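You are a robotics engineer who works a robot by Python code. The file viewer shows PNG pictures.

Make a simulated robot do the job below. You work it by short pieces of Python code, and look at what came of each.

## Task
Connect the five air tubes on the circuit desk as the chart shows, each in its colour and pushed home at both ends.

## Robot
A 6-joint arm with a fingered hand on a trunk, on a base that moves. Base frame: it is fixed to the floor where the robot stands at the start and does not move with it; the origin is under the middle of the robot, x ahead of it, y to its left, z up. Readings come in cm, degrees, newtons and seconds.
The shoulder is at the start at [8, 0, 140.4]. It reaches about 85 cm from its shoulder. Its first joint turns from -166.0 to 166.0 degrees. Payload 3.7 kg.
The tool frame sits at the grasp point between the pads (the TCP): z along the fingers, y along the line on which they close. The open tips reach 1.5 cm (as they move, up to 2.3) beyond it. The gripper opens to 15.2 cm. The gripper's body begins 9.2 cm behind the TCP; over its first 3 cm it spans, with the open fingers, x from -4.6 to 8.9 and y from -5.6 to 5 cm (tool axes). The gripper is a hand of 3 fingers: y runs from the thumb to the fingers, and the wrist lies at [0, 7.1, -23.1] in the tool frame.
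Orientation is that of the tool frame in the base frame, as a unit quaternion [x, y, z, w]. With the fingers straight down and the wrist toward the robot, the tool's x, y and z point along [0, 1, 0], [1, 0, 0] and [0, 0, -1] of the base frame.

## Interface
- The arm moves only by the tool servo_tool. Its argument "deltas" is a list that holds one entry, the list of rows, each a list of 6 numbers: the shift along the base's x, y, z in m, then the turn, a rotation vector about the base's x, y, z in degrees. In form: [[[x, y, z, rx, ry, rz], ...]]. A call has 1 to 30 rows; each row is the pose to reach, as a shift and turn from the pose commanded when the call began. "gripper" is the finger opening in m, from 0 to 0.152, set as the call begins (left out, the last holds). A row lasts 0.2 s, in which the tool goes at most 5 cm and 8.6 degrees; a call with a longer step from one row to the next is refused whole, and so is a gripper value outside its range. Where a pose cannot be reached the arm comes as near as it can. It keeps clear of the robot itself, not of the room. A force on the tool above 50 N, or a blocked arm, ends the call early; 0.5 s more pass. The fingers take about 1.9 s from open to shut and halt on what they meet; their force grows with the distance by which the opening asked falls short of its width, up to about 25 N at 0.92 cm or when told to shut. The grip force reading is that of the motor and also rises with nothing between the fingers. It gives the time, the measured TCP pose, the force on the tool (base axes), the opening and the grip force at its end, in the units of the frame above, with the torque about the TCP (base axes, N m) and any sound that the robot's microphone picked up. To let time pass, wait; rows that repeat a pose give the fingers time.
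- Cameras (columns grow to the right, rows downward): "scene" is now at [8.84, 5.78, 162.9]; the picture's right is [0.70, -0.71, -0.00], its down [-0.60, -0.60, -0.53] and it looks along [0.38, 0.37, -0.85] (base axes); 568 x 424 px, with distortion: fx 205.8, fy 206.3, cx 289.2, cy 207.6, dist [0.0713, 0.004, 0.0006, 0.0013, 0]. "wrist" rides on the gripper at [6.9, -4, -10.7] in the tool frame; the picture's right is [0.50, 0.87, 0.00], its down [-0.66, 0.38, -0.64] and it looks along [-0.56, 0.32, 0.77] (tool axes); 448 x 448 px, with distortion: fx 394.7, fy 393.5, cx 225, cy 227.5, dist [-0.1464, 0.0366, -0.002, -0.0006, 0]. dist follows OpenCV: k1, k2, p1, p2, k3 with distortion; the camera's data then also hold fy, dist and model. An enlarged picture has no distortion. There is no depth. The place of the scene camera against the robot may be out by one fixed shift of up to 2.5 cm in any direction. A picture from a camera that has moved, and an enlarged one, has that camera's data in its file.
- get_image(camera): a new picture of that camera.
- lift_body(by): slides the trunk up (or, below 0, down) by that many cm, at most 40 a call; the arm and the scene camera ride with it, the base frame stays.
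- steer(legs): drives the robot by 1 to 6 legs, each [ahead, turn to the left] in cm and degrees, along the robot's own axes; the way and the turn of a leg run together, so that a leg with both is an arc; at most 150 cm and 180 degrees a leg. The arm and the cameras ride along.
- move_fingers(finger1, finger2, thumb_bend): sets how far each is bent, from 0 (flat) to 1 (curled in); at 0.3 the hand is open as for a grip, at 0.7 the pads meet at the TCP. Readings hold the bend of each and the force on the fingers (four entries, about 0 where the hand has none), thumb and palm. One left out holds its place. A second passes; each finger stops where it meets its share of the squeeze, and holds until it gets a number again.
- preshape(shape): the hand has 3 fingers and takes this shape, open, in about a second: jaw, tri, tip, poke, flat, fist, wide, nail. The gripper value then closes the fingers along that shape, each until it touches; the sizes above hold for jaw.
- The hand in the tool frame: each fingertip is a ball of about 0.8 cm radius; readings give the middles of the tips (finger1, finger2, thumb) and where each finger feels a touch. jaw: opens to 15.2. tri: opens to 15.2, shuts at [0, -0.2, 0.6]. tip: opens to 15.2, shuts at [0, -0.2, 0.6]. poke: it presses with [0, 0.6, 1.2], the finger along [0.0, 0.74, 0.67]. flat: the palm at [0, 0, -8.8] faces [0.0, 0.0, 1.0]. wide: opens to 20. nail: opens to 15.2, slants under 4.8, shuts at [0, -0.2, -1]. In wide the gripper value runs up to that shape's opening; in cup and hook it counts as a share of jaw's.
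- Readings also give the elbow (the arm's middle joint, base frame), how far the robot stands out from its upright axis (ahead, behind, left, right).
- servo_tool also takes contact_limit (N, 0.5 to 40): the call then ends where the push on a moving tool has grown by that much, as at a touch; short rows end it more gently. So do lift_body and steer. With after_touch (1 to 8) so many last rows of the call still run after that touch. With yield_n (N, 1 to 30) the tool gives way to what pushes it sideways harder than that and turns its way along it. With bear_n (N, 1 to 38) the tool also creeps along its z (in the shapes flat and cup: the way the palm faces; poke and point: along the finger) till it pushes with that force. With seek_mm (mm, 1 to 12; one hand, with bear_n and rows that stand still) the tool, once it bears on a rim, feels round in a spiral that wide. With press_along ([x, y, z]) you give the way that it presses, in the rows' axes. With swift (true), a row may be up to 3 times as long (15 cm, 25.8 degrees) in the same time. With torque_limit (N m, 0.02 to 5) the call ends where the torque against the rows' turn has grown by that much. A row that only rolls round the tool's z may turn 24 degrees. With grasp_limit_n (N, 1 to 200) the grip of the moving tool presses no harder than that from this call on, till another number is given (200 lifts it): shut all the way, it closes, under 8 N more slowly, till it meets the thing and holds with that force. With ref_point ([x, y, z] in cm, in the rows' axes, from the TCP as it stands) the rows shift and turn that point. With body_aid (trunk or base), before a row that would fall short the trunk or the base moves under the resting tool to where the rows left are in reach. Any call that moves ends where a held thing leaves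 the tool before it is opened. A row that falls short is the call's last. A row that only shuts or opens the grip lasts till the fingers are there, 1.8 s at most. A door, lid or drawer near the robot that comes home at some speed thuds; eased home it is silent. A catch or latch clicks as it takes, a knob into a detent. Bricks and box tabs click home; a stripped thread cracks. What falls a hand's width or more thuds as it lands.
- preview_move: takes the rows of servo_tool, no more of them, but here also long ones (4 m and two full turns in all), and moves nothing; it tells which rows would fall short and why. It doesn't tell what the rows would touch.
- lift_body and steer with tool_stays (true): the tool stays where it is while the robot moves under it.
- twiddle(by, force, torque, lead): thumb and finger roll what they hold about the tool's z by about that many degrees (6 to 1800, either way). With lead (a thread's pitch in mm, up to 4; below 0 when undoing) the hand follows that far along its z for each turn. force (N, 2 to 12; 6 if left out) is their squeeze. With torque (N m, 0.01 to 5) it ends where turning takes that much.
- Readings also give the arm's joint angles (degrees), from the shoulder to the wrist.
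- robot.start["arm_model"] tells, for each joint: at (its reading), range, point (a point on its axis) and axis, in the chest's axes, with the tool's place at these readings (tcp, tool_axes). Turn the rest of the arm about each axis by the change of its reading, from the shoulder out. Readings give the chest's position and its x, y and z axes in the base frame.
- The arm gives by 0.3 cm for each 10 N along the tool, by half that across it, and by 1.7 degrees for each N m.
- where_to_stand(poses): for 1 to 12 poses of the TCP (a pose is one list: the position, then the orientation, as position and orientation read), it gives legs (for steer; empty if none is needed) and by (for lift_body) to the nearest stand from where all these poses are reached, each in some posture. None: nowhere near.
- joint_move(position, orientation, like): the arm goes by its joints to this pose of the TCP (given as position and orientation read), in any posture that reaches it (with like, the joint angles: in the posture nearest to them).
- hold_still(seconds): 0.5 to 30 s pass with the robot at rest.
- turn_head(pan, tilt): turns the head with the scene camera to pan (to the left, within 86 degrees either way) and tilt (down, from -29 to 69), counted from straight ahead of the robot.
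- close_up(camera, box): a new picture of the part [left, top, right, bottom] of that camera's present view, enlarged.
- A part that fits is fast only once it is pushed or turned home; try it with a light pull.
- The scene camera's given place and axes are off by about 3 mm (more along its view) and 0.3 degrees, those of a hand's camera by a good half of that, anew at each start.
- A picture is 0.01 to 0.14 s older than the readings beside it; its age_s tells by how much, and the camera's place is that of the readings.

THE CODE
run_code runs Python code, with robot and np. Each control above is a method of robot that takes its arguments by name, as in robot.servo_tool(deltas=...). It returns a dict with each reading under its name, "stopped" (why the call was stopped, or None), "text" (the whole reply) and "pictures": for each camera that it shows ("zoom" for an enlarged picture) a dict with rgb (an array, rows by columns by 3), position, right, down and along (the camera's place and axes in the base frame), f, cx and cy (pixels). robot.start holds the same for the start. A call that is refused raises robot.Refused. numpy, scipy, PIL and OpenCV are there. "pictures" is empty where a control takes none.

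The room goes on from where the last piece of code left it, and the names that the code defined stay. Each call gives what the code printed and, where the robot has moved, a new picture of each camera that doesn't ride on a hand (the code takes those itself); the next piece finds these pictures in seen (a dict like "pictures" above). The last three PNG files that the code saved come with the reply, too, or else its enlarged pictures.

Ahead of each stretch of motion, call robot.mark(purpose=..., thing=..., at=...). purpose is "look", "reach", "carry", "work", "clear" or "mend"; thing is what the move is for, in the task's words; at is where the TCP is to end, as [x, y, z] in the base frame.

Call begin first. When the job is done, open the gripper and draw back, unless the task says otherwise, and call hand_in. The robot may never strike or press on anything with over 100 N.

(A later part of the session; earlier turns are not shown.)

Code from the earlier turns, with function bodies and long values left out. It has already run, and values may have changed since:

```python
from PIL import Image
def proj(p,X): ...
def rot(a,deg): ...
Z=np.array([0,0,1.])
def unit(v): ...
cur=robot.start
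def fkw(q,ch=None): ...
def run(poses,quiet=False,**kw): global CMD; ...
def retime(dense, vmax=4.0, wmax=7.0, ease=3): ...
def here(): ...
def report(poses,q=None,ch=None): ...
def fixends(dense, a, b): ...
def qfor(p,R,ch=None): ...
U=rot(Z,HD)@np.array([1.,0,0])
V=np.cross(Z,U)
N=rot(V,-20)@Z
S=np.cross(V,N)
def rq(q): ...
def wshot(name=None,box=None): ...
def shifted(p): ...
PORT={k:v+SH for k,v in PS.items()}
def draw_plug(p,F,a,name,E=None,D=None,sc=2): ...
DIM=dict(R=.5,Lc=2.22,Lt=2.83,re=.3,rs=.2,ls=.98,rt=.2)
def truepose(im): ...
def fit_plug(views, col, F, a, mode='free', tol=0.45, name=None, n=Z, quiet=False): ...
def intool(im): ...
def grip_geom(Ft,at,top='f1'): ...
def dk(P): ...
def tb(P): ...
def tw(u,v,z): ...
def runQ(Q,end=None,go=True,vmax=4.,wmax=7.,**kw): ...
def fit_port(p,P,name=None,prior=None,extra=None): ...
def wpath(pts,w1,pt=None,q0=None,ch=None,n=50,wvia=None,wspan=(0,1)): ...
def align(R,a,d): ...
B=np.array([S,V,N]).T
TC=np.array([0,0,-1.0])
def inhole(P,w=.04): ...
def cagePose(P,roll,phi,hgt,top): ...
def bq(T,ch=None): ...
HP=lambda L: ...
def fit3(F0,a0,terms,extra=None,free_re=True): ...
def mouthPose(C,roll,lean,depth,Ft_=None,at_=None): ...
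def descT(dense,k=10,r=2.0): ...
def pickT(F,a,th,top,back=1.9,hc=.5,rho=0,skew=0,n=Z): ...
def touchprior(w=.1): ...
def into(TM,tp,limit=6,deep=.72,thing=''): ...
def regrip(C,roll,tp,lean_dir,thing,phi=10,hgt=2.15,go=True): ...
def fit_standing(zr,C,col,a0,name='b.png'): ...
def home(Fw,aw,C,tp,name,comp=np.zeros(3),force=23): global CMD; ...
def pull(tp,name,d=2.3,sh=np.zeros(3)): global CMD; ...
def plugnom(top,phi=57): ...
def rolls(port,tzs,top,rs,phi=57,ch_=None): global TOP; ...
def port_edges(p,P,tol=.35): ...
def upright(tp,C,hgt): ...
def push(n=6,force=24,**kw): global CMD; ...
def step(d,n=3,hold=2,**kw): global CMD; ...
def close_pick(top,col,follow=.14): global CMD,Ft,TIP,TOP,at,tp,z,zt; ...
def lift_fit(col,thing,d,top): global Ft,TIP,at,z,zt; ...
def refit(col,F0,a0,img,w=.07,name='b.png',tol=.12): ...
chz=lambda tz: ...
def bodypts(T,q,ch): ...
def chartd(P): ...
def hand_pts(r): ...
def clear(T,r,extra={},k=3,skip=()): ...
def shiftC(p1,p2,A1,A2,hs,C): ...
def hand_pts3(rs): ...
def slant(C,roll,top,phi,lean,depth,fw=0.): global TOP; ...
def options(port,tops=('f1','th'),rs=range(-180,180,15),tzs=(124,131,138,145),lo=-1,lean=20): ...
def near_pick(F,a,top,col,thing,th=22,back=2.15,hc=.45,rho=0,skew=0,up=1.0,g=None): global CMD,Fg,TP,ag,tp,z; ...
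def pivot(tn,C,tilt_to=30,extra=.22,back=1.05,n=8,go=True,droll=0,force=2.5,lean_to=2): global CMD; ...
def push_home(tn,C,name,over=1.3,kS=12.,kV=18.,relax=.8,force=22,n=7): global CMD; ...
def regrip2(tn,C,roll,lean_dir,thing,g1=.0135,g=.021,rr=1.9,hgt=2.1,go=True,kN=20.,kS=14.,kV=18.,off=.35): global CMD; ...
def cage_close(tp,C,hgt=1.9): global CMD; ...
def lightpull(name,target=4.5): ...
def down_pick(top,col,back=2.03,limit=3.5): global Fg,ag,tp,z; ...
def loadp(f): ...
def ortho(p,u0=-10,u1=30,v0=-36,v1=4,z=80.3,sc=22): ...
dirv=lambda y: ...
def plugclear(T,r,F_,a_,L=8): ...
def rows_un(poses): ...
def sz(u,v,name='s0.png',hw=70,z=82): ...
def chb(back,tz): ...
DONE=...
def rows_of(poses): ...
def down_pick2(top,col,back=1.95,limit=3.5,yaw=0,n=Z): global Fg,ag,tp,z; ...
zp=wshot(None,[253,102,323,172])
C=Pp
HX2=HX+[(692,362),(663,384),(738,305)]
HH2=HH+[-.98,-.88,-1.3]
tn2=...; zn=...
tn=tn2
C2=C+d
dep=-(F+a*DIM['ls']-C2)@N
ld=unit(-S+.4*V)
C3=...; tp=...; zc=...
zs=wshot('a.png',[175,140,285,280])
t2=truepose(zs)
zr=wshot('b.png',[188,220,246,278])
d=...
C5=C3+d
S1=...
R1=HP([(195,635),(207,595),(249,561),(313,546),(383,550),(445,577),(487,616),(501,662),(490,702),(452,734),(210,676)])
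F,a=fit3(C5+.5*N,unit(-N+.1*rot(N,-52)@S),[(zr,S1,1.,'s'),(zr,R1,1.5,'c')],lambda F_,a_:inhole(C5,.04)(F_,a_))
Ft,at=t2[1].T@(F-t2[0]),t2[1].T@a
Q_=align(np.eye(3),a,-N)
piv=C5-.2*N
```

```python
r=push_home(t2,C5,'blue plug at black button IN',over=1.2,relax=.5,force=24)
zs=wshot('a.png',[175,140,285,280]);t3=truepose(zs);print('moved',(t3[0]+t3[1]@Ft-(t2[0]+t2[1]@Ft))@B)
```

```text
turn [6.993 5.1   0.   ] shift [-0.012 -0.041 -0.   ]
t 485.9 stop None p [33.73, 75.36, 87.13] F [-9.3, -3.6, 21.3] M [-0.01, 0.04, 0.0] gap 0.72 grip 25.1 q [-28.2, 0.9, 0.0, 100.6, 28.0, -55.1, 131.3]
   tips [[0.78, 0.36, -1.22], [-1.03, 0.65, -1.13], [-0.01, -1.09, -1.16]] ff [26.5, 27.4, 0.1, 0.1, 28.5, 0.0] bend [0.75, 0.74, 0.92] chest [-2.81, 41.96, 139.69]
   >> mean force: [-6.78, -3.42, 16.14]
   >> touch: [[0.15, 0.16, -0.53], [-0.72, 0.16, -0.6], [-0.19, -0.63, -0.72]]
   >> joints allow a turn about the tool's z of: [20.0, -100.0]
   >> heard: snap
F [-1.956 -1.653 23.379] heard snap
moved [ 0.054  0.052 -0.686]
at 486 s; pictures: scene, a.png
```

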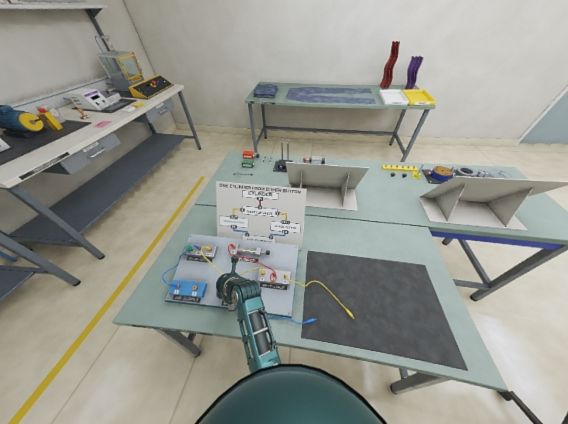

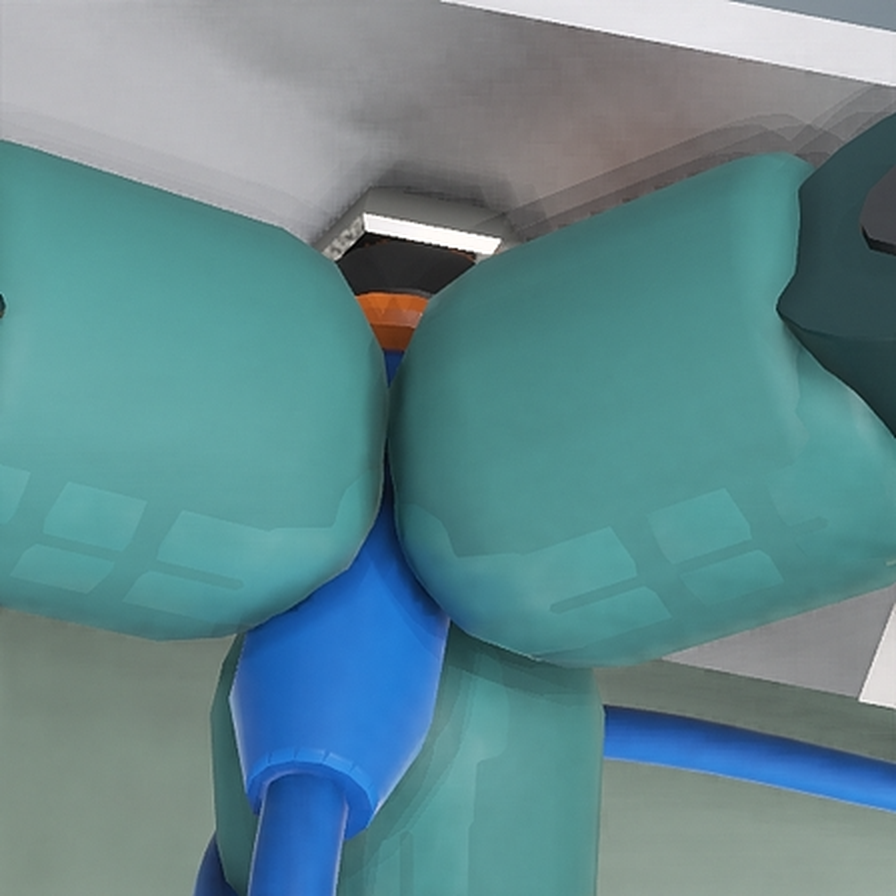

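```python
f=lightpull('blue plug at black button IN',target=4.7)
zs=wshot('a.png',[175,140,285,280]);t5=truepose(zs);print('moved',(t5[0]-t3[0])@B)
```

```text
F [-1.   1.   4.5] now [-1.   1.   4.5] stop None heard None
k 19.35849330799123
F [ 1.7  0.2 -0.8] now [ 1.3 -0.6  0.3] stop None heard None
F [ 1.8 -0.5 -0.8] now [ 0.6 -1.5  0.1] stop None heard None
moved [ 0.015 -0.075  0.246]
at 489 s; pictures: scene, a.png
```

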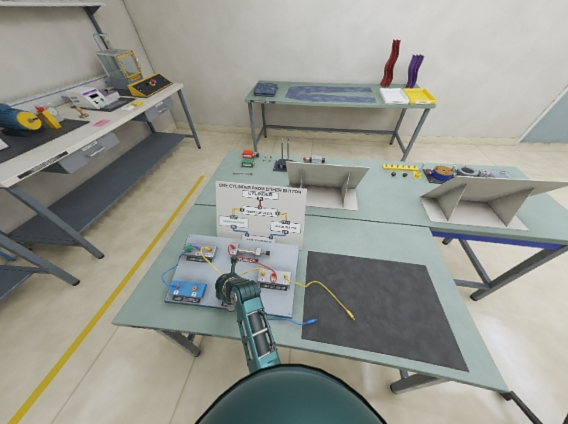

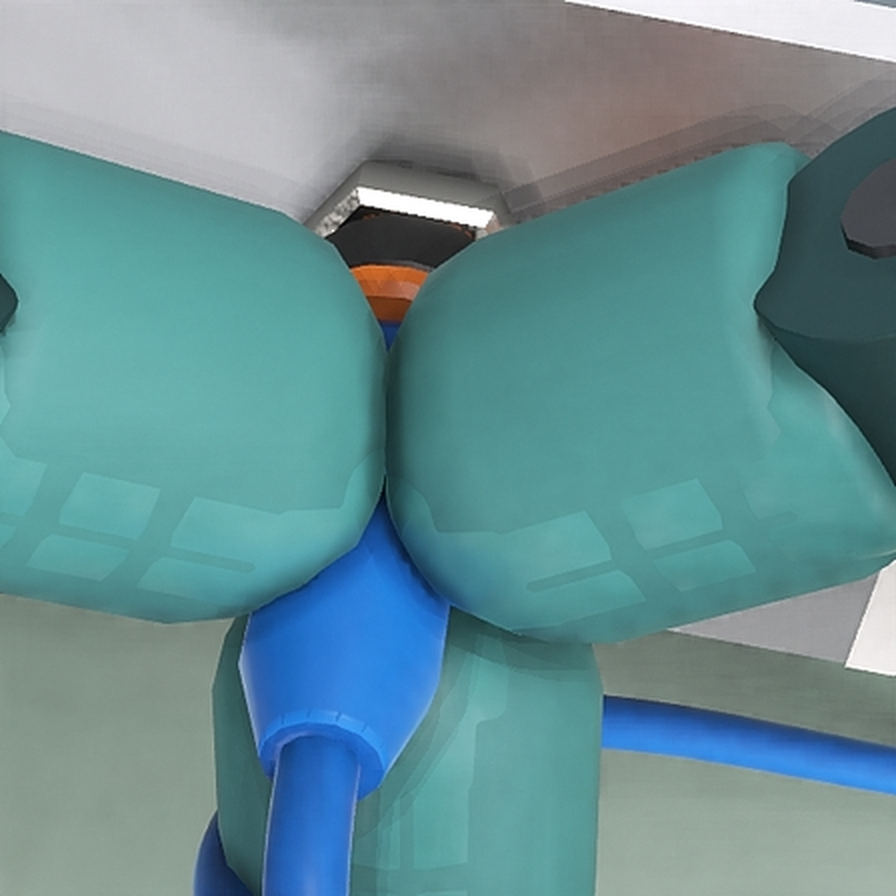

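```python
f=step(.32*N+.05*S,2,2)
zs=wshot('a.png',[175,140,285,280]);t5=truepose(zs);print('moved',(t5[0]-t3[0])@B)
```

```text
F [ 2.1 -0.9 -4.8] now [ 2.6 -1.2 -5. ] stop None heard None
moved [ 0.109 -0.154  0.464]
at 491 s; pictures: scene, a.png
```

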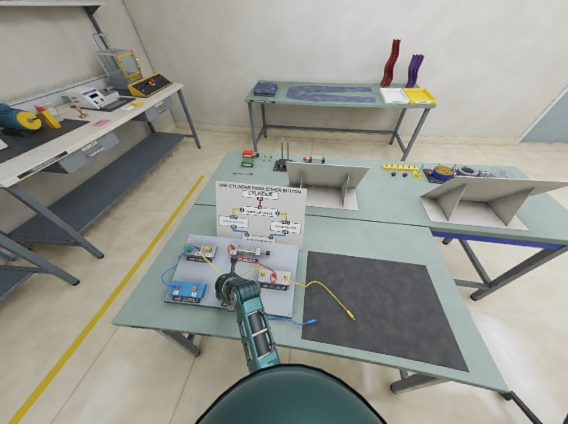

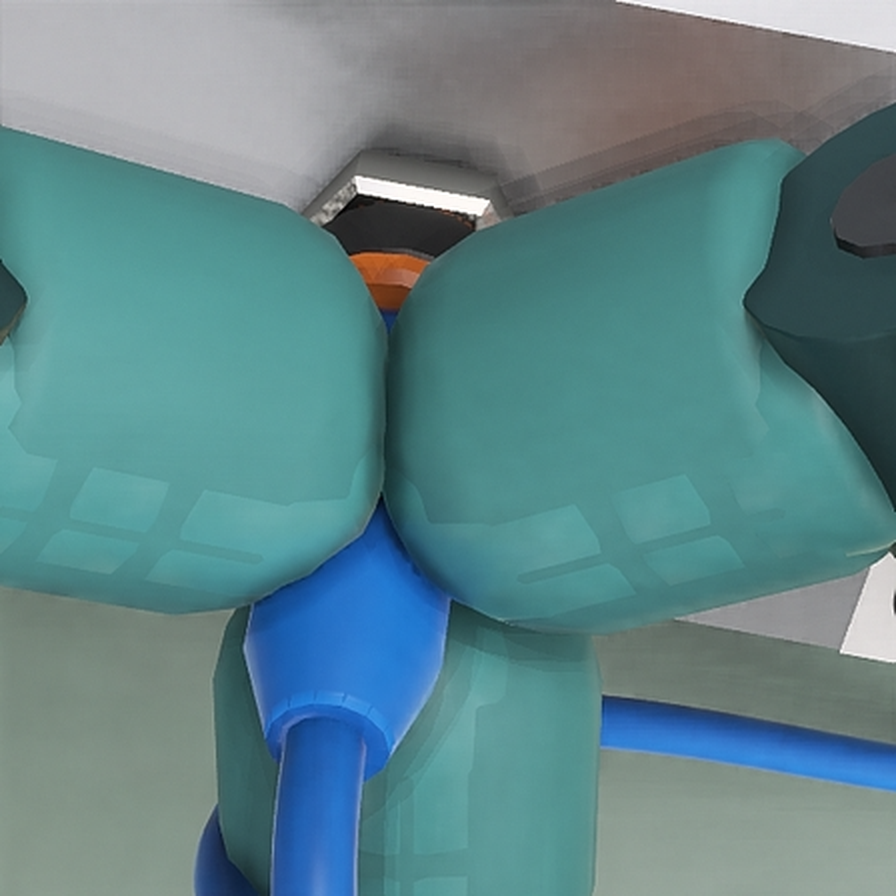

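```python
DONE.append('bIN');zz=sz(0,-4,hw=35);Image.fromarray(ortho(shifted(zz),u0=-10,u1=10,v0=-14,v1=6,z=80.6,sc=44)).save('b.png')
CMD=(t5[0]+.25*N-.15*S+.05*V,t5[1]);c0=(t5[0]-.1*N,t5[1])
robot.mark(purpose='clear',thing='blue plug at black button IN',at=[float(x) for x in c0[0]+7.5*N])
ps=[c0,(c0[0]+.1*N,c0[1]),(c0[0]+.3*N,c0[1])]+[(c0[0]+x*N+max(0,x-1.6)*(-.2*V),c0[1]) for x in (.8,1.8,3.2,4.9,6.5,7.5)];report(ps)
r=run(ps,gripper=0.0215)
w=wshot('a.png')
```

```text
9 rows; qmin [-30.  -1. 103.  23. -71. 133.] qmax [-29.   0. 121.  26. -57. 141.] end [-30.  -1. 121.  23. -71. 141.] maxstep 4.1
t 492.6 stop None p [31.59, 73.57, 94.7] F [0.3, -0.6, 0.1] M [0.01, 0.0, -0.02] gap 2.16 grip 0.1 q [-29.1, -1.2, 0.0, 120.4, 23.1, -71.1, 140.7]
   tips [[1.66, 0.92, -0.95], [-1.49, 0.89, -0.97], [-0.05, -1.83, -1.08]] ff [0.1, 0.1, 0.1, 0.0, 0.0, 0.1] bend [0.7, 0.71, 0.57] chest [-2.4, 42.21, 139.63]
   >> joints allow a turn about the tool's z of: [20.0, -70.0]
at 493 s; pictures: scene, s0.png, b.png, a.png
```

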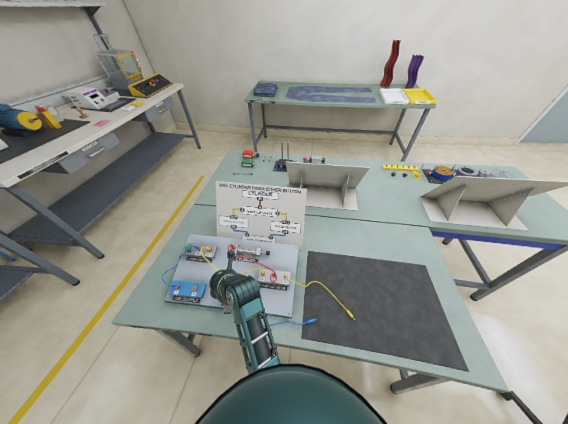

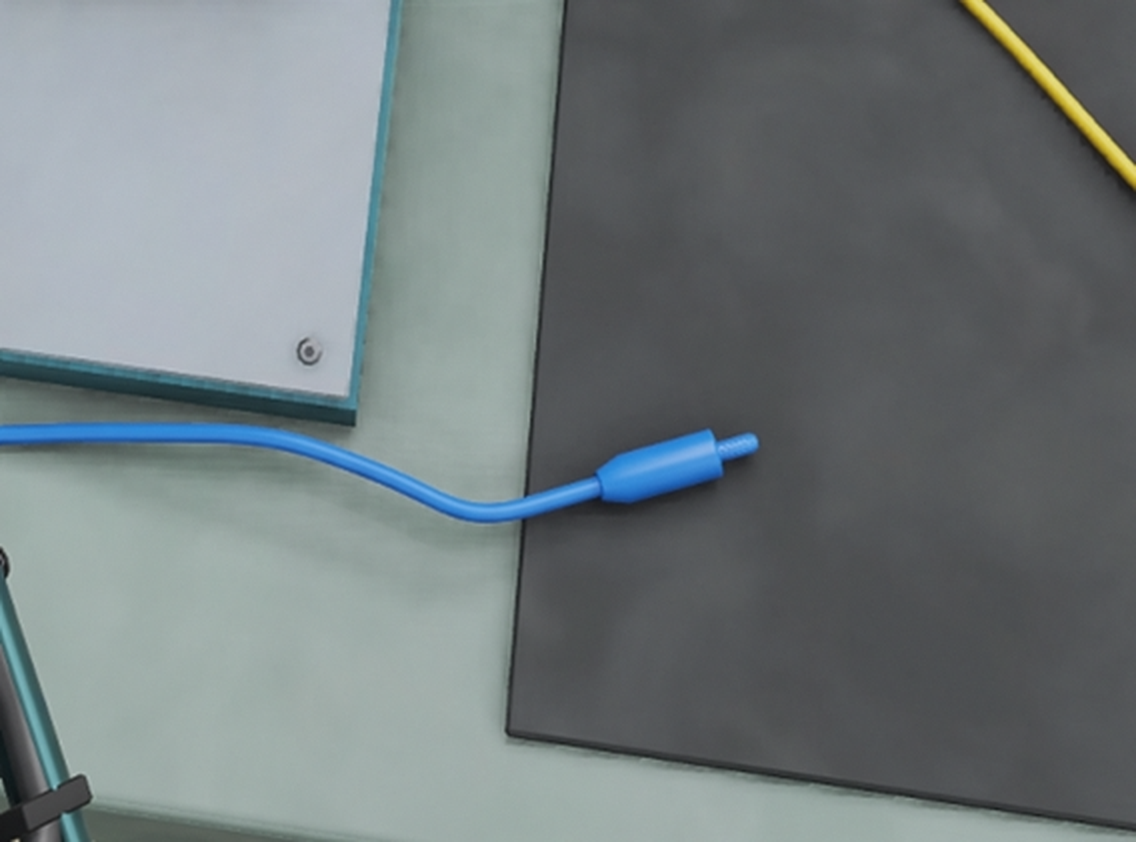

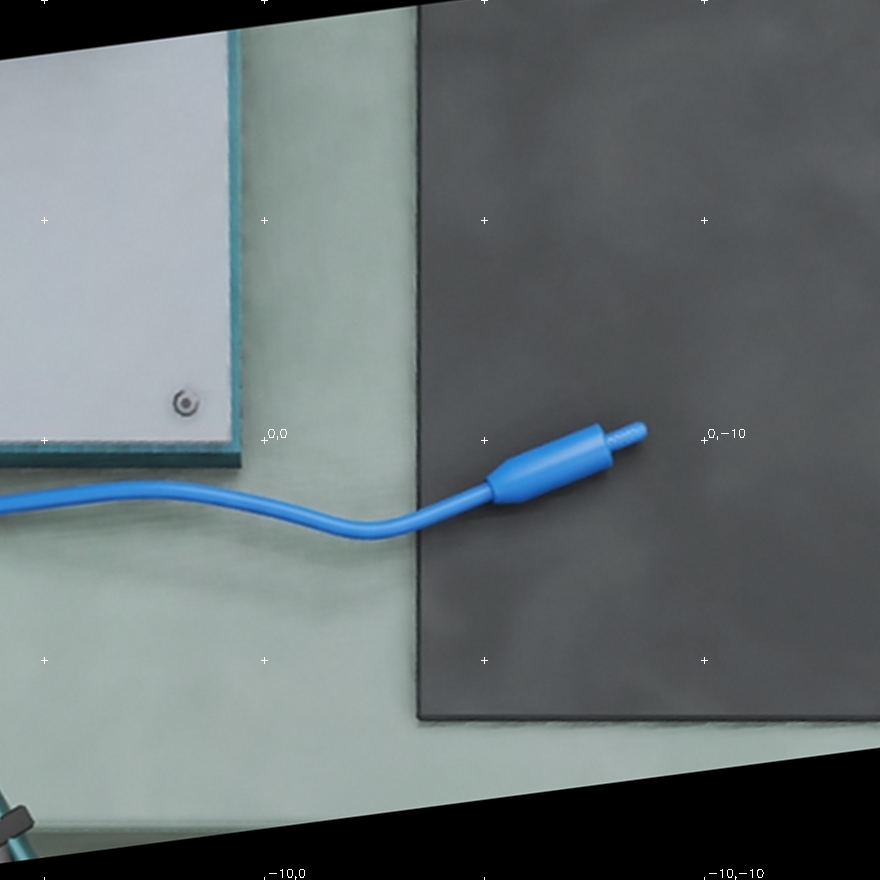

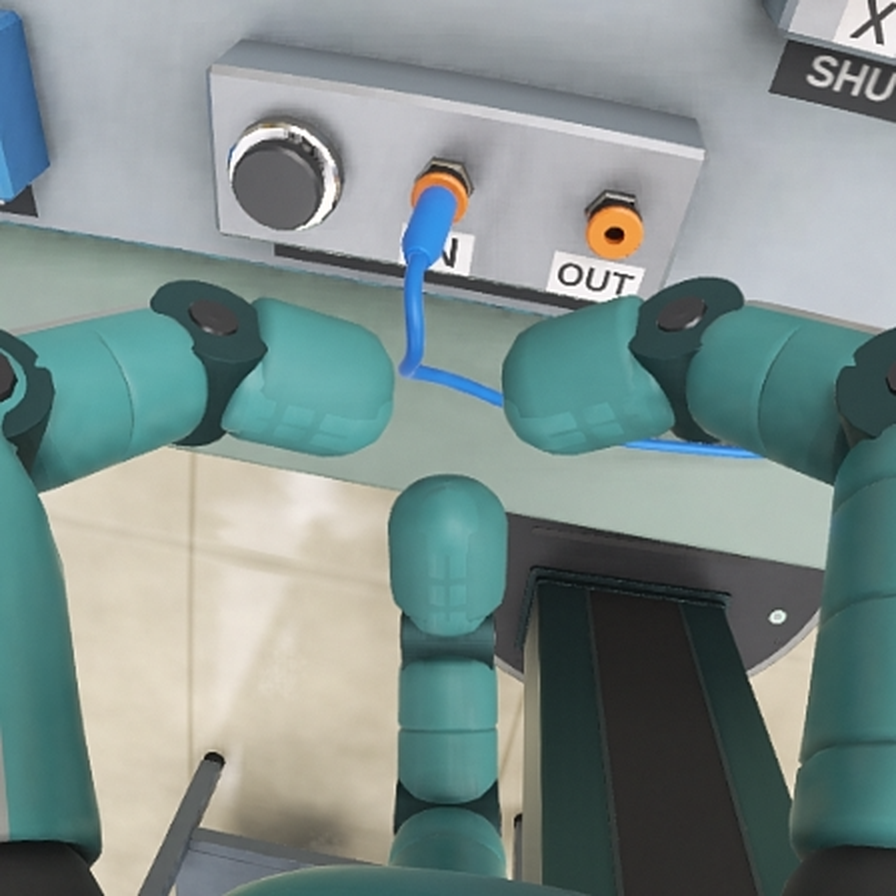

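```python
def deskclear(T,r):
    o=[]
    for nm,c,ra in hand_pts(r):
        P=T[0]+T[1]@c;s_,v_,n_=dk(P);u_=tb(P)[0]
        o.append((round(float(np.linalg.norm([max(.5-v_,0),max(n_-.45,0),max(-.65-u_,0)])-ra),2),nm))
    return sorted(o)[:3]
Fb=tw(-.1,-7.75,80.67);ab=dirv(-67)
TP=pickT(Fb,ab,22,'f1',1.9,.45);print(deskclear(TP,1.6),rq(qfor(*TP)))
TH=(TP[0]+5*Z,TP[1]);q1=qfor(*TH);Pend=TH[0]+TH[1]@TC;print(tb(here()[0]+here()[1]@TC),rq(q1))
pts=[tw(-.3,13,96),tw(-1.5,2,94),tw(-.8,-5.5,90),Pend]
Q=wpath(pts,q1[3:],pt=TC,wspan=(.02,.85),n=50)
dense=[fkw(q_) for q_ in Q];descT(dense,9)
path=retime(fixends(dense,here(),TH),3.5,7.5);report(path);print(robot.preview_move(deltas=[rows_of(path+[TP])])['text'][:200])
```

```text
[(0.18, 'thm'), (0.33, 'thm'), (0.51, 'thm')] (7, -12, 104, 18, -63, 112)
[ 0.527 20.992 95.433] (7, -12, 115, 16, -74, 115)
(-29, -1, 120, 23, -71, 141) tab [ 0.5 21.1 95.5] tilt 16 low z 94.1 (5.54, 'tht', 'bIN')
(-25, -6, 126, 23, -71, 139) tab [ 0.1 17.3 95.9] tilt 18 low z 94.5 (6.56, 'tht', 'bIN')
(-21, -10, 130, 22, -72, 135) tab [-0.3 13.4 96. ] tilt 20 low z 94.5 (8.08, 'f1k', 'A')
(-16, -14, 133, 20, -72, 130) tab [-0.7  9.3 95.7] tilt 22 low z 94.1 (8.54, 'thk', 'X')
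(-11, -16, 134, 19, -73, 126) tab [-1.2  5.1 94.8] tilt 23 low z 93.1 (8.29, 'thk', 'A')
(-5, -18, 133, 18, -73, 121) tab [-1.5  1.2 93.8] tilt 24 low z 92.0 (7.83, 'thk', 'Y')
(1, -17, 129, 17, -73, 117) tab [-1.2 -2.8 92.1] tilt 25 low z 90.4 (6.85, 'thm', 'Y')
(5, -15, 124, 16, -74, 115) tab [-0.8 -5.5 89.9] tilt 25 low z 88.4 (6.34, 'thm', 'Y')
(7, -12, 115, 16, -74, 115) tab [-0.6 -6.6 86.4] tilt 22 low z 85.2 (3.05, 'thk', 'panel')
13 rows; qmin [-28. -18. 115.  16. -74. 115.] qmax [  7.  -2. 133.  23. -71. 141.] end [  7. -12. 115.  16. -74. 115.] maxstep 5.1
every row is in reach
fingertips at the last pose, as now bent (base frame): [[36.8, 44.7, 82.3], [34.0, 46.0, 81.2], [36.6, 47.9, 81.2]]
at 493 s; pictures: scene
```

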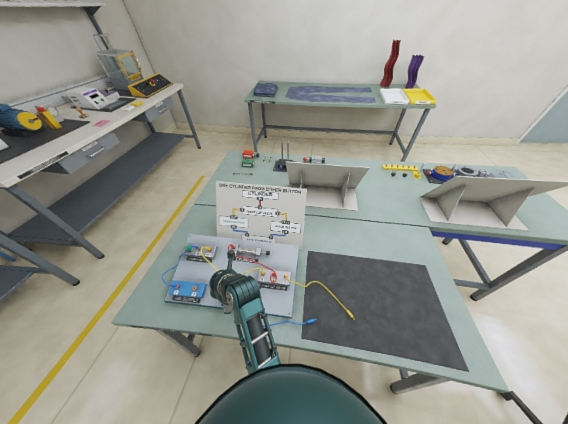

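```python
for th,rho in ((20,3),(19,4)): print(th,rho,deskclear(pickT(Fb,ab,th,'f1',1.9,.45,rho),1.6))
TP=pickT(Fb,ab,20,'f1',1.9,.45,3);TH=(TP[0]+5*Z,TP[1]);q1=qfor(*TH);Pend=TH[0]+TH[1]@TC
pts=[tw(.2,13,96),tw(-.5,2,93.5),tw(-.5,-5.5,89.8),Pend]
Q=wpath(pts,q1[3:],pt=TC,wspan=(.02,.85),n=50)
robot.mark(purpose='reach',thing='free plug of the blue tube',at=[float(x) for x in TH[0]])
r=runQ(Q,TH,vmax=3.5,wmax=7.5,gripper=0.0195)
w=wshot('a.png')
uv=proj(w,[Fb-.9*ab])[0];z=wshot(None,[int(uv[0]-65),int(uv[1]-65),int(uv[0]+65),int(uv[1]+65)])
Fg,ag=fit_plug([z],'b',Fb,ab,'flat',.8,'b.png');print(tb(Fg),np.degrees(np.arctan2(ag@V,ag@U)))
```

```text
20 3 [(0.56, 'thm'), (0.62, 'thm'), (0.81, 'thm')]
19 4 [(0.7, 'thm'), (0.79, 'thm'), (0.9, 'thm')]
13 rows; qmin [-28. -17. 116.  21. -72. 112.] qmax [ 10.  -2. 132.  23. -71. 141.] end [ 10. -13. 116.  21. -72. 112.] maxstep 5.1
t 495.6 stop None p [35.9, 45.96, 85.56] F [0.8, 0.0, 0.2] M [0.02, 0.01, 0.0] gap 1.92 grip 0.0 q [10.3, -13.0, 0.0, 115.8, 21.2, -72.5, 111.7]
   tips [[1.5, 0.92, -1.01], [-1.49, 0.89, -0.98], [-0.06, -1.79, -1.0]] ff [0.0, 0.1, 0.1, 0.0, 0.0, 0.0] bend [0.71, 0.71, 0.57] chest [-2.41, 42.2, 139.63]
   >> joints allow a turn about the tool's z of: [40.0, -60.0]
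fit flat [36.388 45.25  80.67 ] [ 0.576 -0.818  0.   ] n 344 med 0.9
[-0.154 -7.618 80.67 ] -66.45945240815149
at 496 s; pictures: scene, a.png, b.png
```

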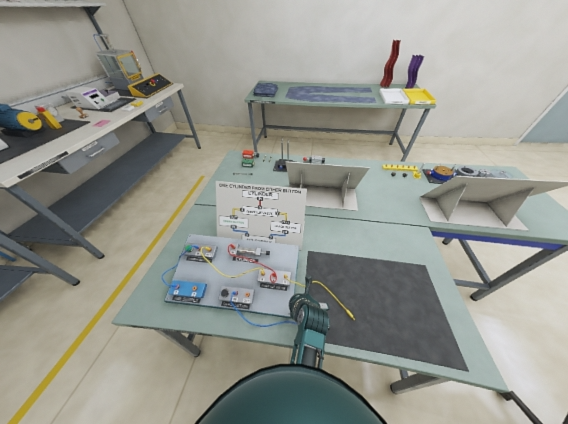

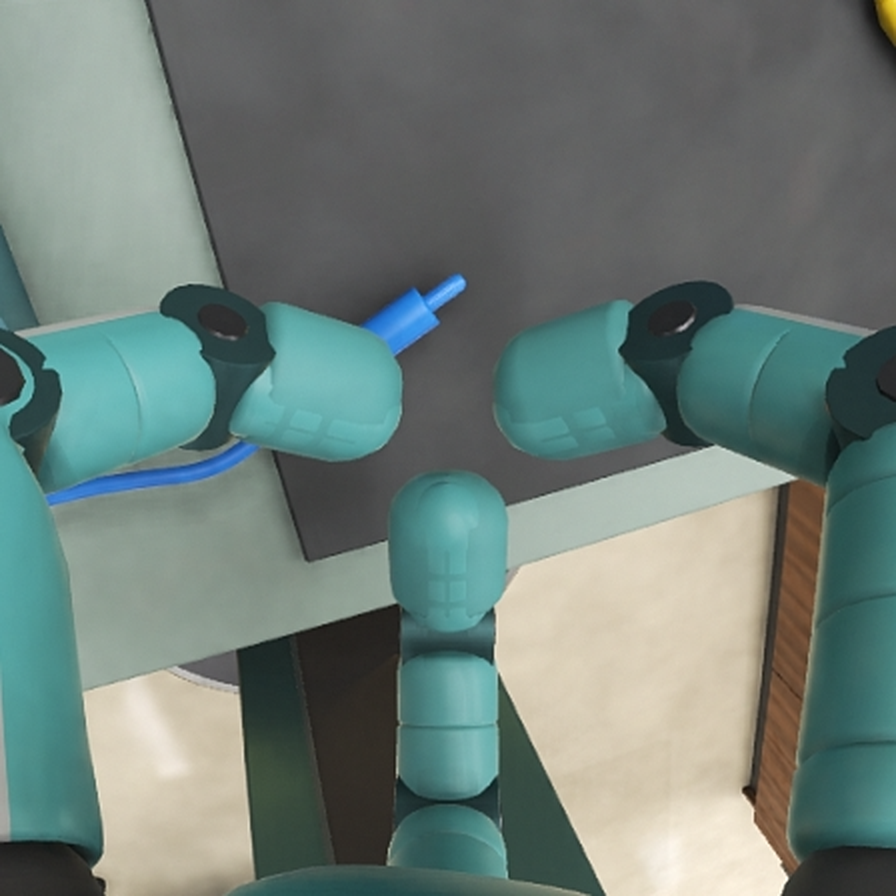

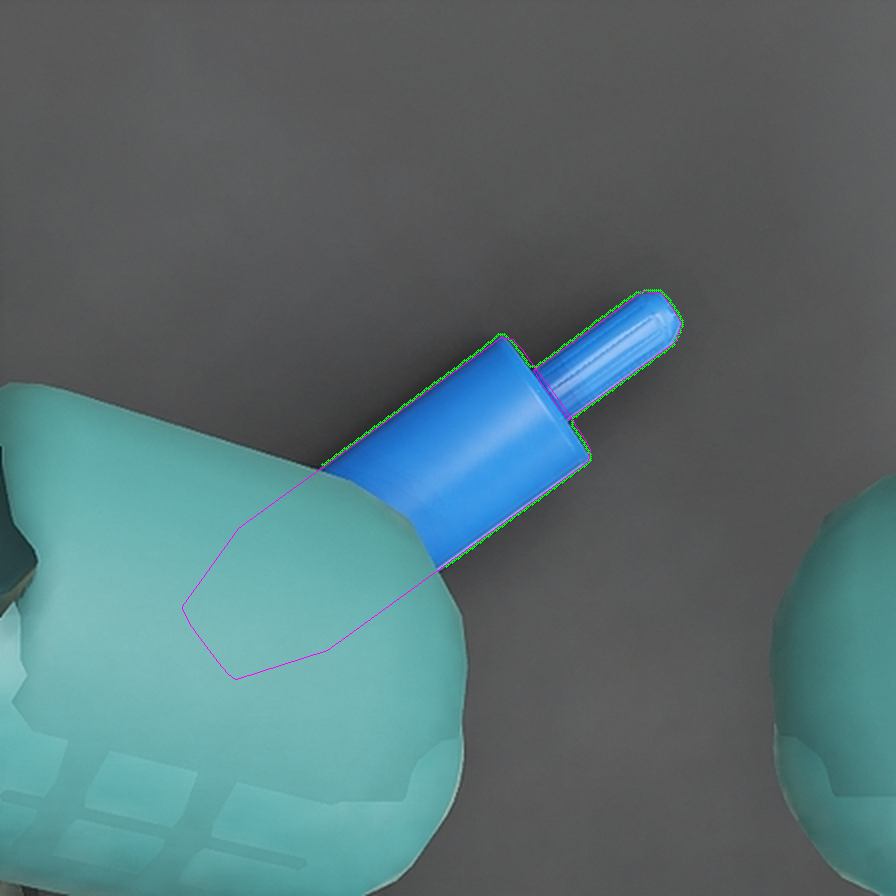

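```python
near_pick(Fg,ag,'f1','b','free plug of the blue tube',th=20,back=1.9,rho=3,g=.0165)
```

```text
t 497.1 stop None p [35.75, 46.11, 81.57] F [-0.5, -0.5, -0.3] M [-0.01, -0.01, 0.05] gap 1.71 grip 0.1 q [10.1, -13.3, 0.0, 107.5, 22.6, -64.5, 108.0]
   tips [[1.37, 0.81, -0.97], [-1.41, 0.84, -1.0], [0.03, -1.73, -0.96]] ff [0.1, 0.1, 0.0, 0.0, 0.1, 0.0] bend [0.72, 0.72, 0.58] chest [-2.41, 42.2, 139.63]
   >> joints allow a turn about the tool's z of: [40.0, -80.0]
fit flat [36.316 45.226 80.67 ] [ 0.592 -0.806  0.   ] n 431 med 0.79
shift [-0.073 -0.025  0.   ] yaw -65.3012174923073 pose err [-0.102  0.139  0.25 ]
tips [[0.07, 0.02, 2.44], [-2.21, -1.32, 1.57], [-2.19, 1.62, 1.68]]
at 497 s; pictures: scene, a.png, b.png
```

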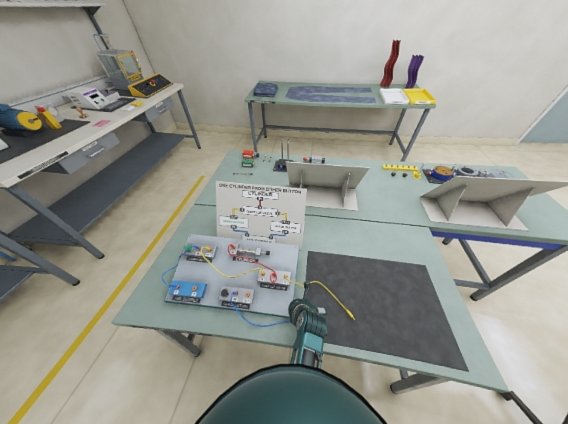

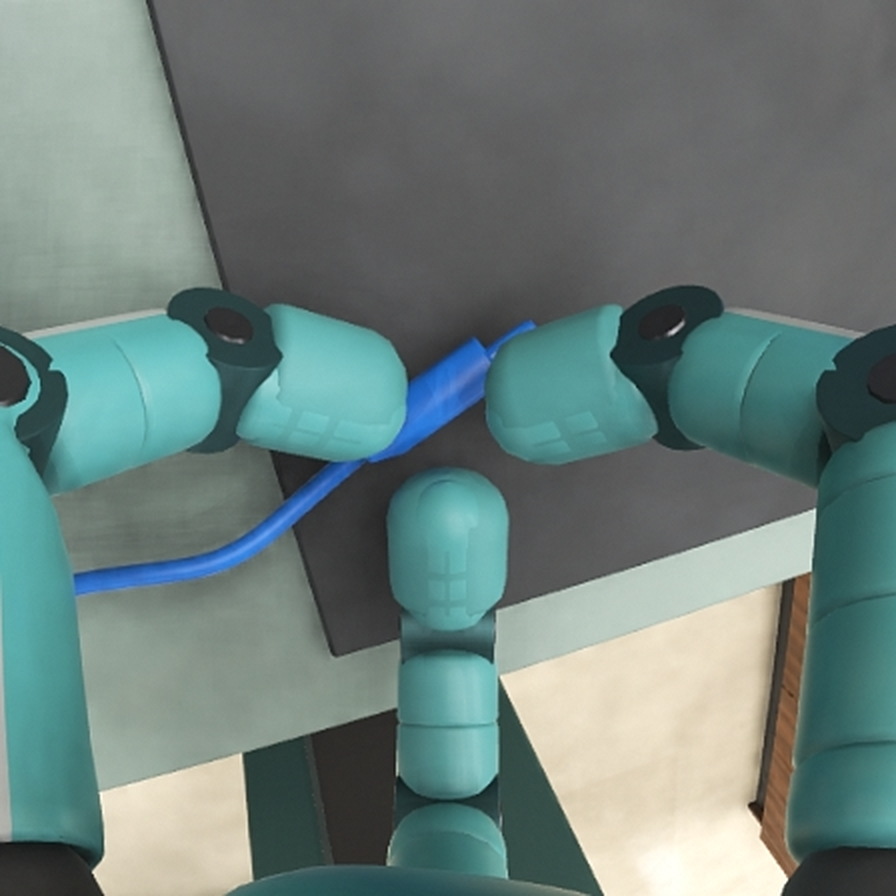

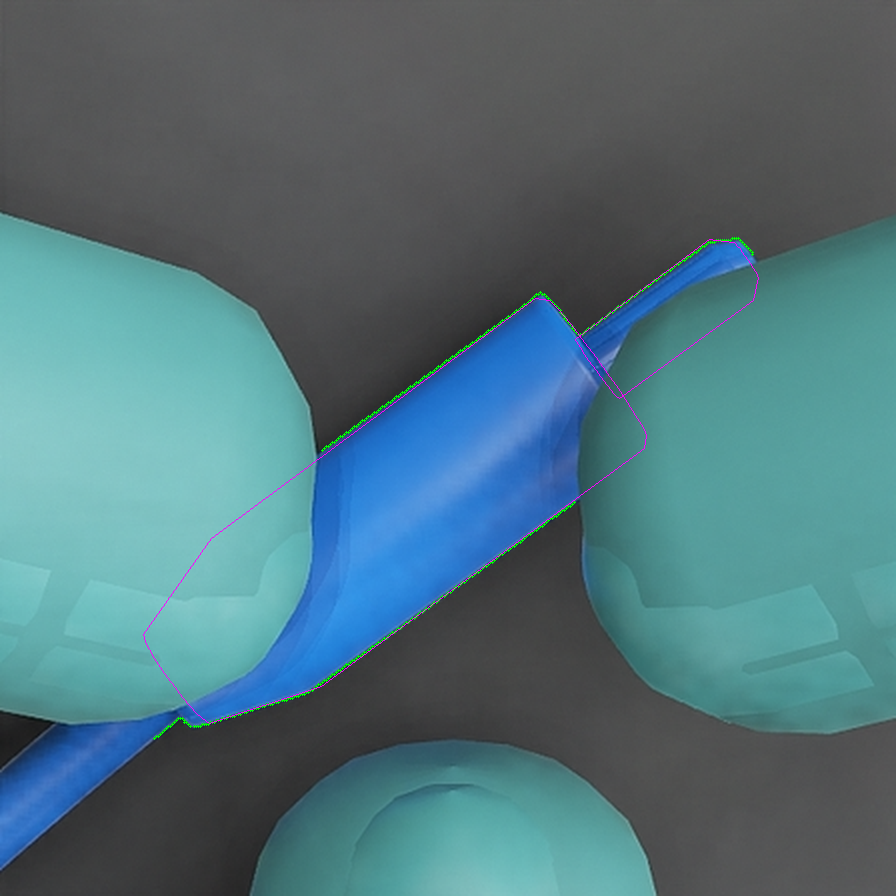

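```python
down_pick2('f1','b',back=1.96,yaw=1)
```

```text
correct [ 0.02 -0.28  0.  ]
t 498.9 stop stopped in row 7: the force on the tool changed by as much as was asked; the commanded pose now lies on the row's line, as far along as the tool got p [35.87, 45.88, 80.62] F [-1.0, -0.1, 2.4] M [0.02, 0.08, 0.0] gap 1.65 grip 0.0 q [11.1, -13.1, 0.0, 105.2, 23.9, -63.5, 105.2]
   tips [[1.37, 0.81, -0.97], [-1.41, 0.84, -1.0], [0.03, -1.73, -0.96]] ff [0.0, 2.3, 0.1, 0.0, 0.1, 0.0] bend [0.72, 0.72, 0.58] chest [-2.46, 42.16, 139.7]
   >> touch: [-, [-1.86, 0.49, -0.23], -]
   >> joints allow a turn about the tool's z of: [40.0, -80.0]
   >> stopped in row 7: the force on the tool changed by as much as was asked; the commanded pose now lies on the row's line, as far along as the tool got
fit flat [36.489 45.289 80.67 ] [ 0.585 -0.811  0.   ] n 381 med 0.32
shift [0.173 0.063 0.   ]
tips [[0.36, -0.22, 1.25], [-1.89, -1.61, 0.39], [-1.94, 1.33, 0.49]]
at 499 s; pictures: scene, a.png, b.png
```

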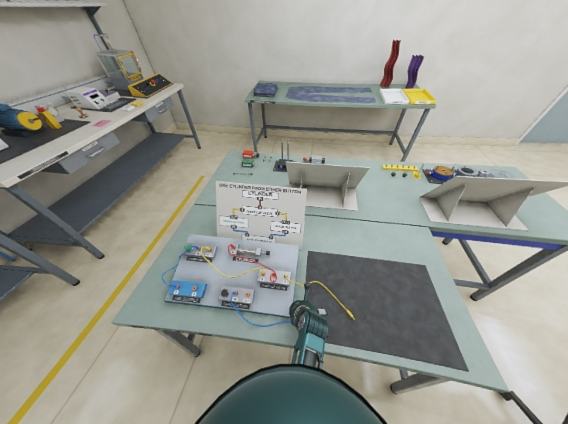

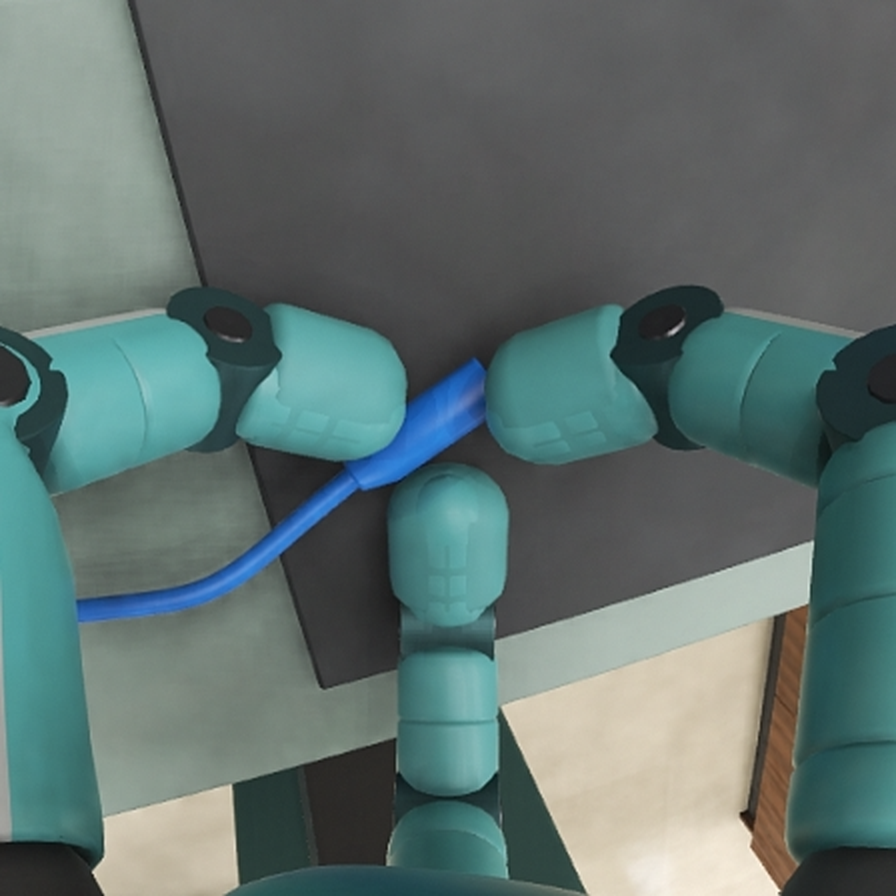

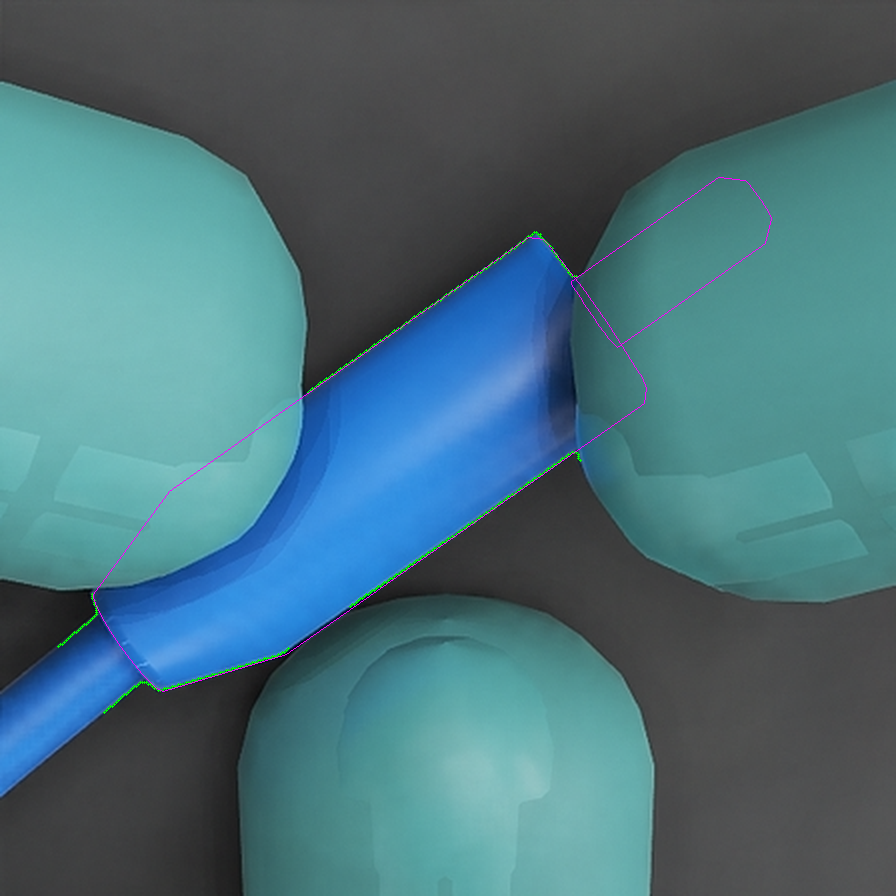

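```python
r=close_pick('f1','b',follow=.1)
zt=intool(z);F0,a0=plugnom('f1',68)
Ft,at=fit_plug([zt],'b',F0+.3*a0,a0,'free',.45,'b.png',n=np.array([0,0,1.]));grip_geom(Ft,at,'f1');TIP=Ft+DIM['ls']*at
Ft,at=np.array([.44,.135,0.0]),unit([.765,.435,.475]);TIP=Ft+DIM['ls']*at
C=PORT['s2']+.25*N
for ro in (-35,-45,-55):
    TM=mouthPose(C,ro,20.5,0);print(ro,rq(qfor(*TM)),clear((TM[0]-.3*N,TM[1]),1.2,skip=('s2',)),bq(cagePose(C,ro,0,2,'f1')),clear(cagePose(C,ro,0,1.3,'f1'),1.9,skip=('s2',)))
```

```text
t 500.7 stop None p [35.96, 45.8, 80.6] F [-0.6, -1.1, 3.4] M [0.01, 0.05, -0.01] gap 0.98 grip 4.8 q [11.1, -13.0, 0.0, 105.0, 23.8, -63.3, 105.2]
   tips [[1.1, 0.66, -0.98], [-1.1, 0.59, -1.0], [0.0, -1.29, -0.94]] ff [7.0, 5.6, 0.0, 0.1, 4.8, 0.1] bend [0.73, 0.73, 0.6] chest [-2.47, 42.13, 139.7]
   >> mean force: [-1.15, -0.94, 4.08]
   >> touch: [[0.81, 0.42, -0.44], [-0.95, -0.04, -0.37], [-0.43, -0.85, -0.48]]
   >> joints allow a turn about the tool's z of: [40.0, -80.0]
fit free [ 0.672  0.182 -0.058] [0.823 0.449 0.349] n 249 med 0.29
plug in tool [ 0.672  0.182 -0.058] [0.823 0.449 0.349] phi 69.6 lat -0.18 yaw -1.3
   f1 (fwd,lat,up) [0.245 0.14  1.088]
   f2 (fwd,lat,up) [-1.603  1.176  0.492]
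   th (fwd,lat,up) [-1.521 -0.994  0.307]
   touch f1 [0.087 0.112 0.449]
   touch f2 [-1.543  0.597 -0.2  ]
   touch th [-1.517 -0.369 -0.14 ]
-35 (-32, 32, 50, 64, -65, 111) [(0.63, 'f1k', 'sup'), (2.53, 'cam', 'gOUT'), (2.73, 'thk', 's1')] (34, (-51, 22, 76, 9, -53, 138)) [(0.52, 'thl', 's1'), (1.92, 'f1t', 'sup'), (4.52, 'f1t', 'panel')]
-45 (-32, 26, 60, 65, -57, 117) [(0.63, 'f1k', 'sup'), (2.61, 'cam', 'gOUT'), (2.96, 'thk', 's1')] (20, (-52, 21, 76, 1, -49, 152)) [(0.76, 'thl', 's1'), (1.92, 'f1t', 'sup'), (4.52, 'f1t', 'panel')]
-55 (-33, 20, 68, 65, -48, 122) [(0.62, 'f1k', 'sup'), (3.15, 'f1m', 'blk'), (3.17, 'thk', 's1')] (5, (-54, 21, 76, -8, -46, 167)) [(1.24, 'thm', 's1'), (1.92, 'f1t', 'sup'), (4.52, 'f1t', 'panel')]
at 501 s; pictures: scene, a.png, b.png
```

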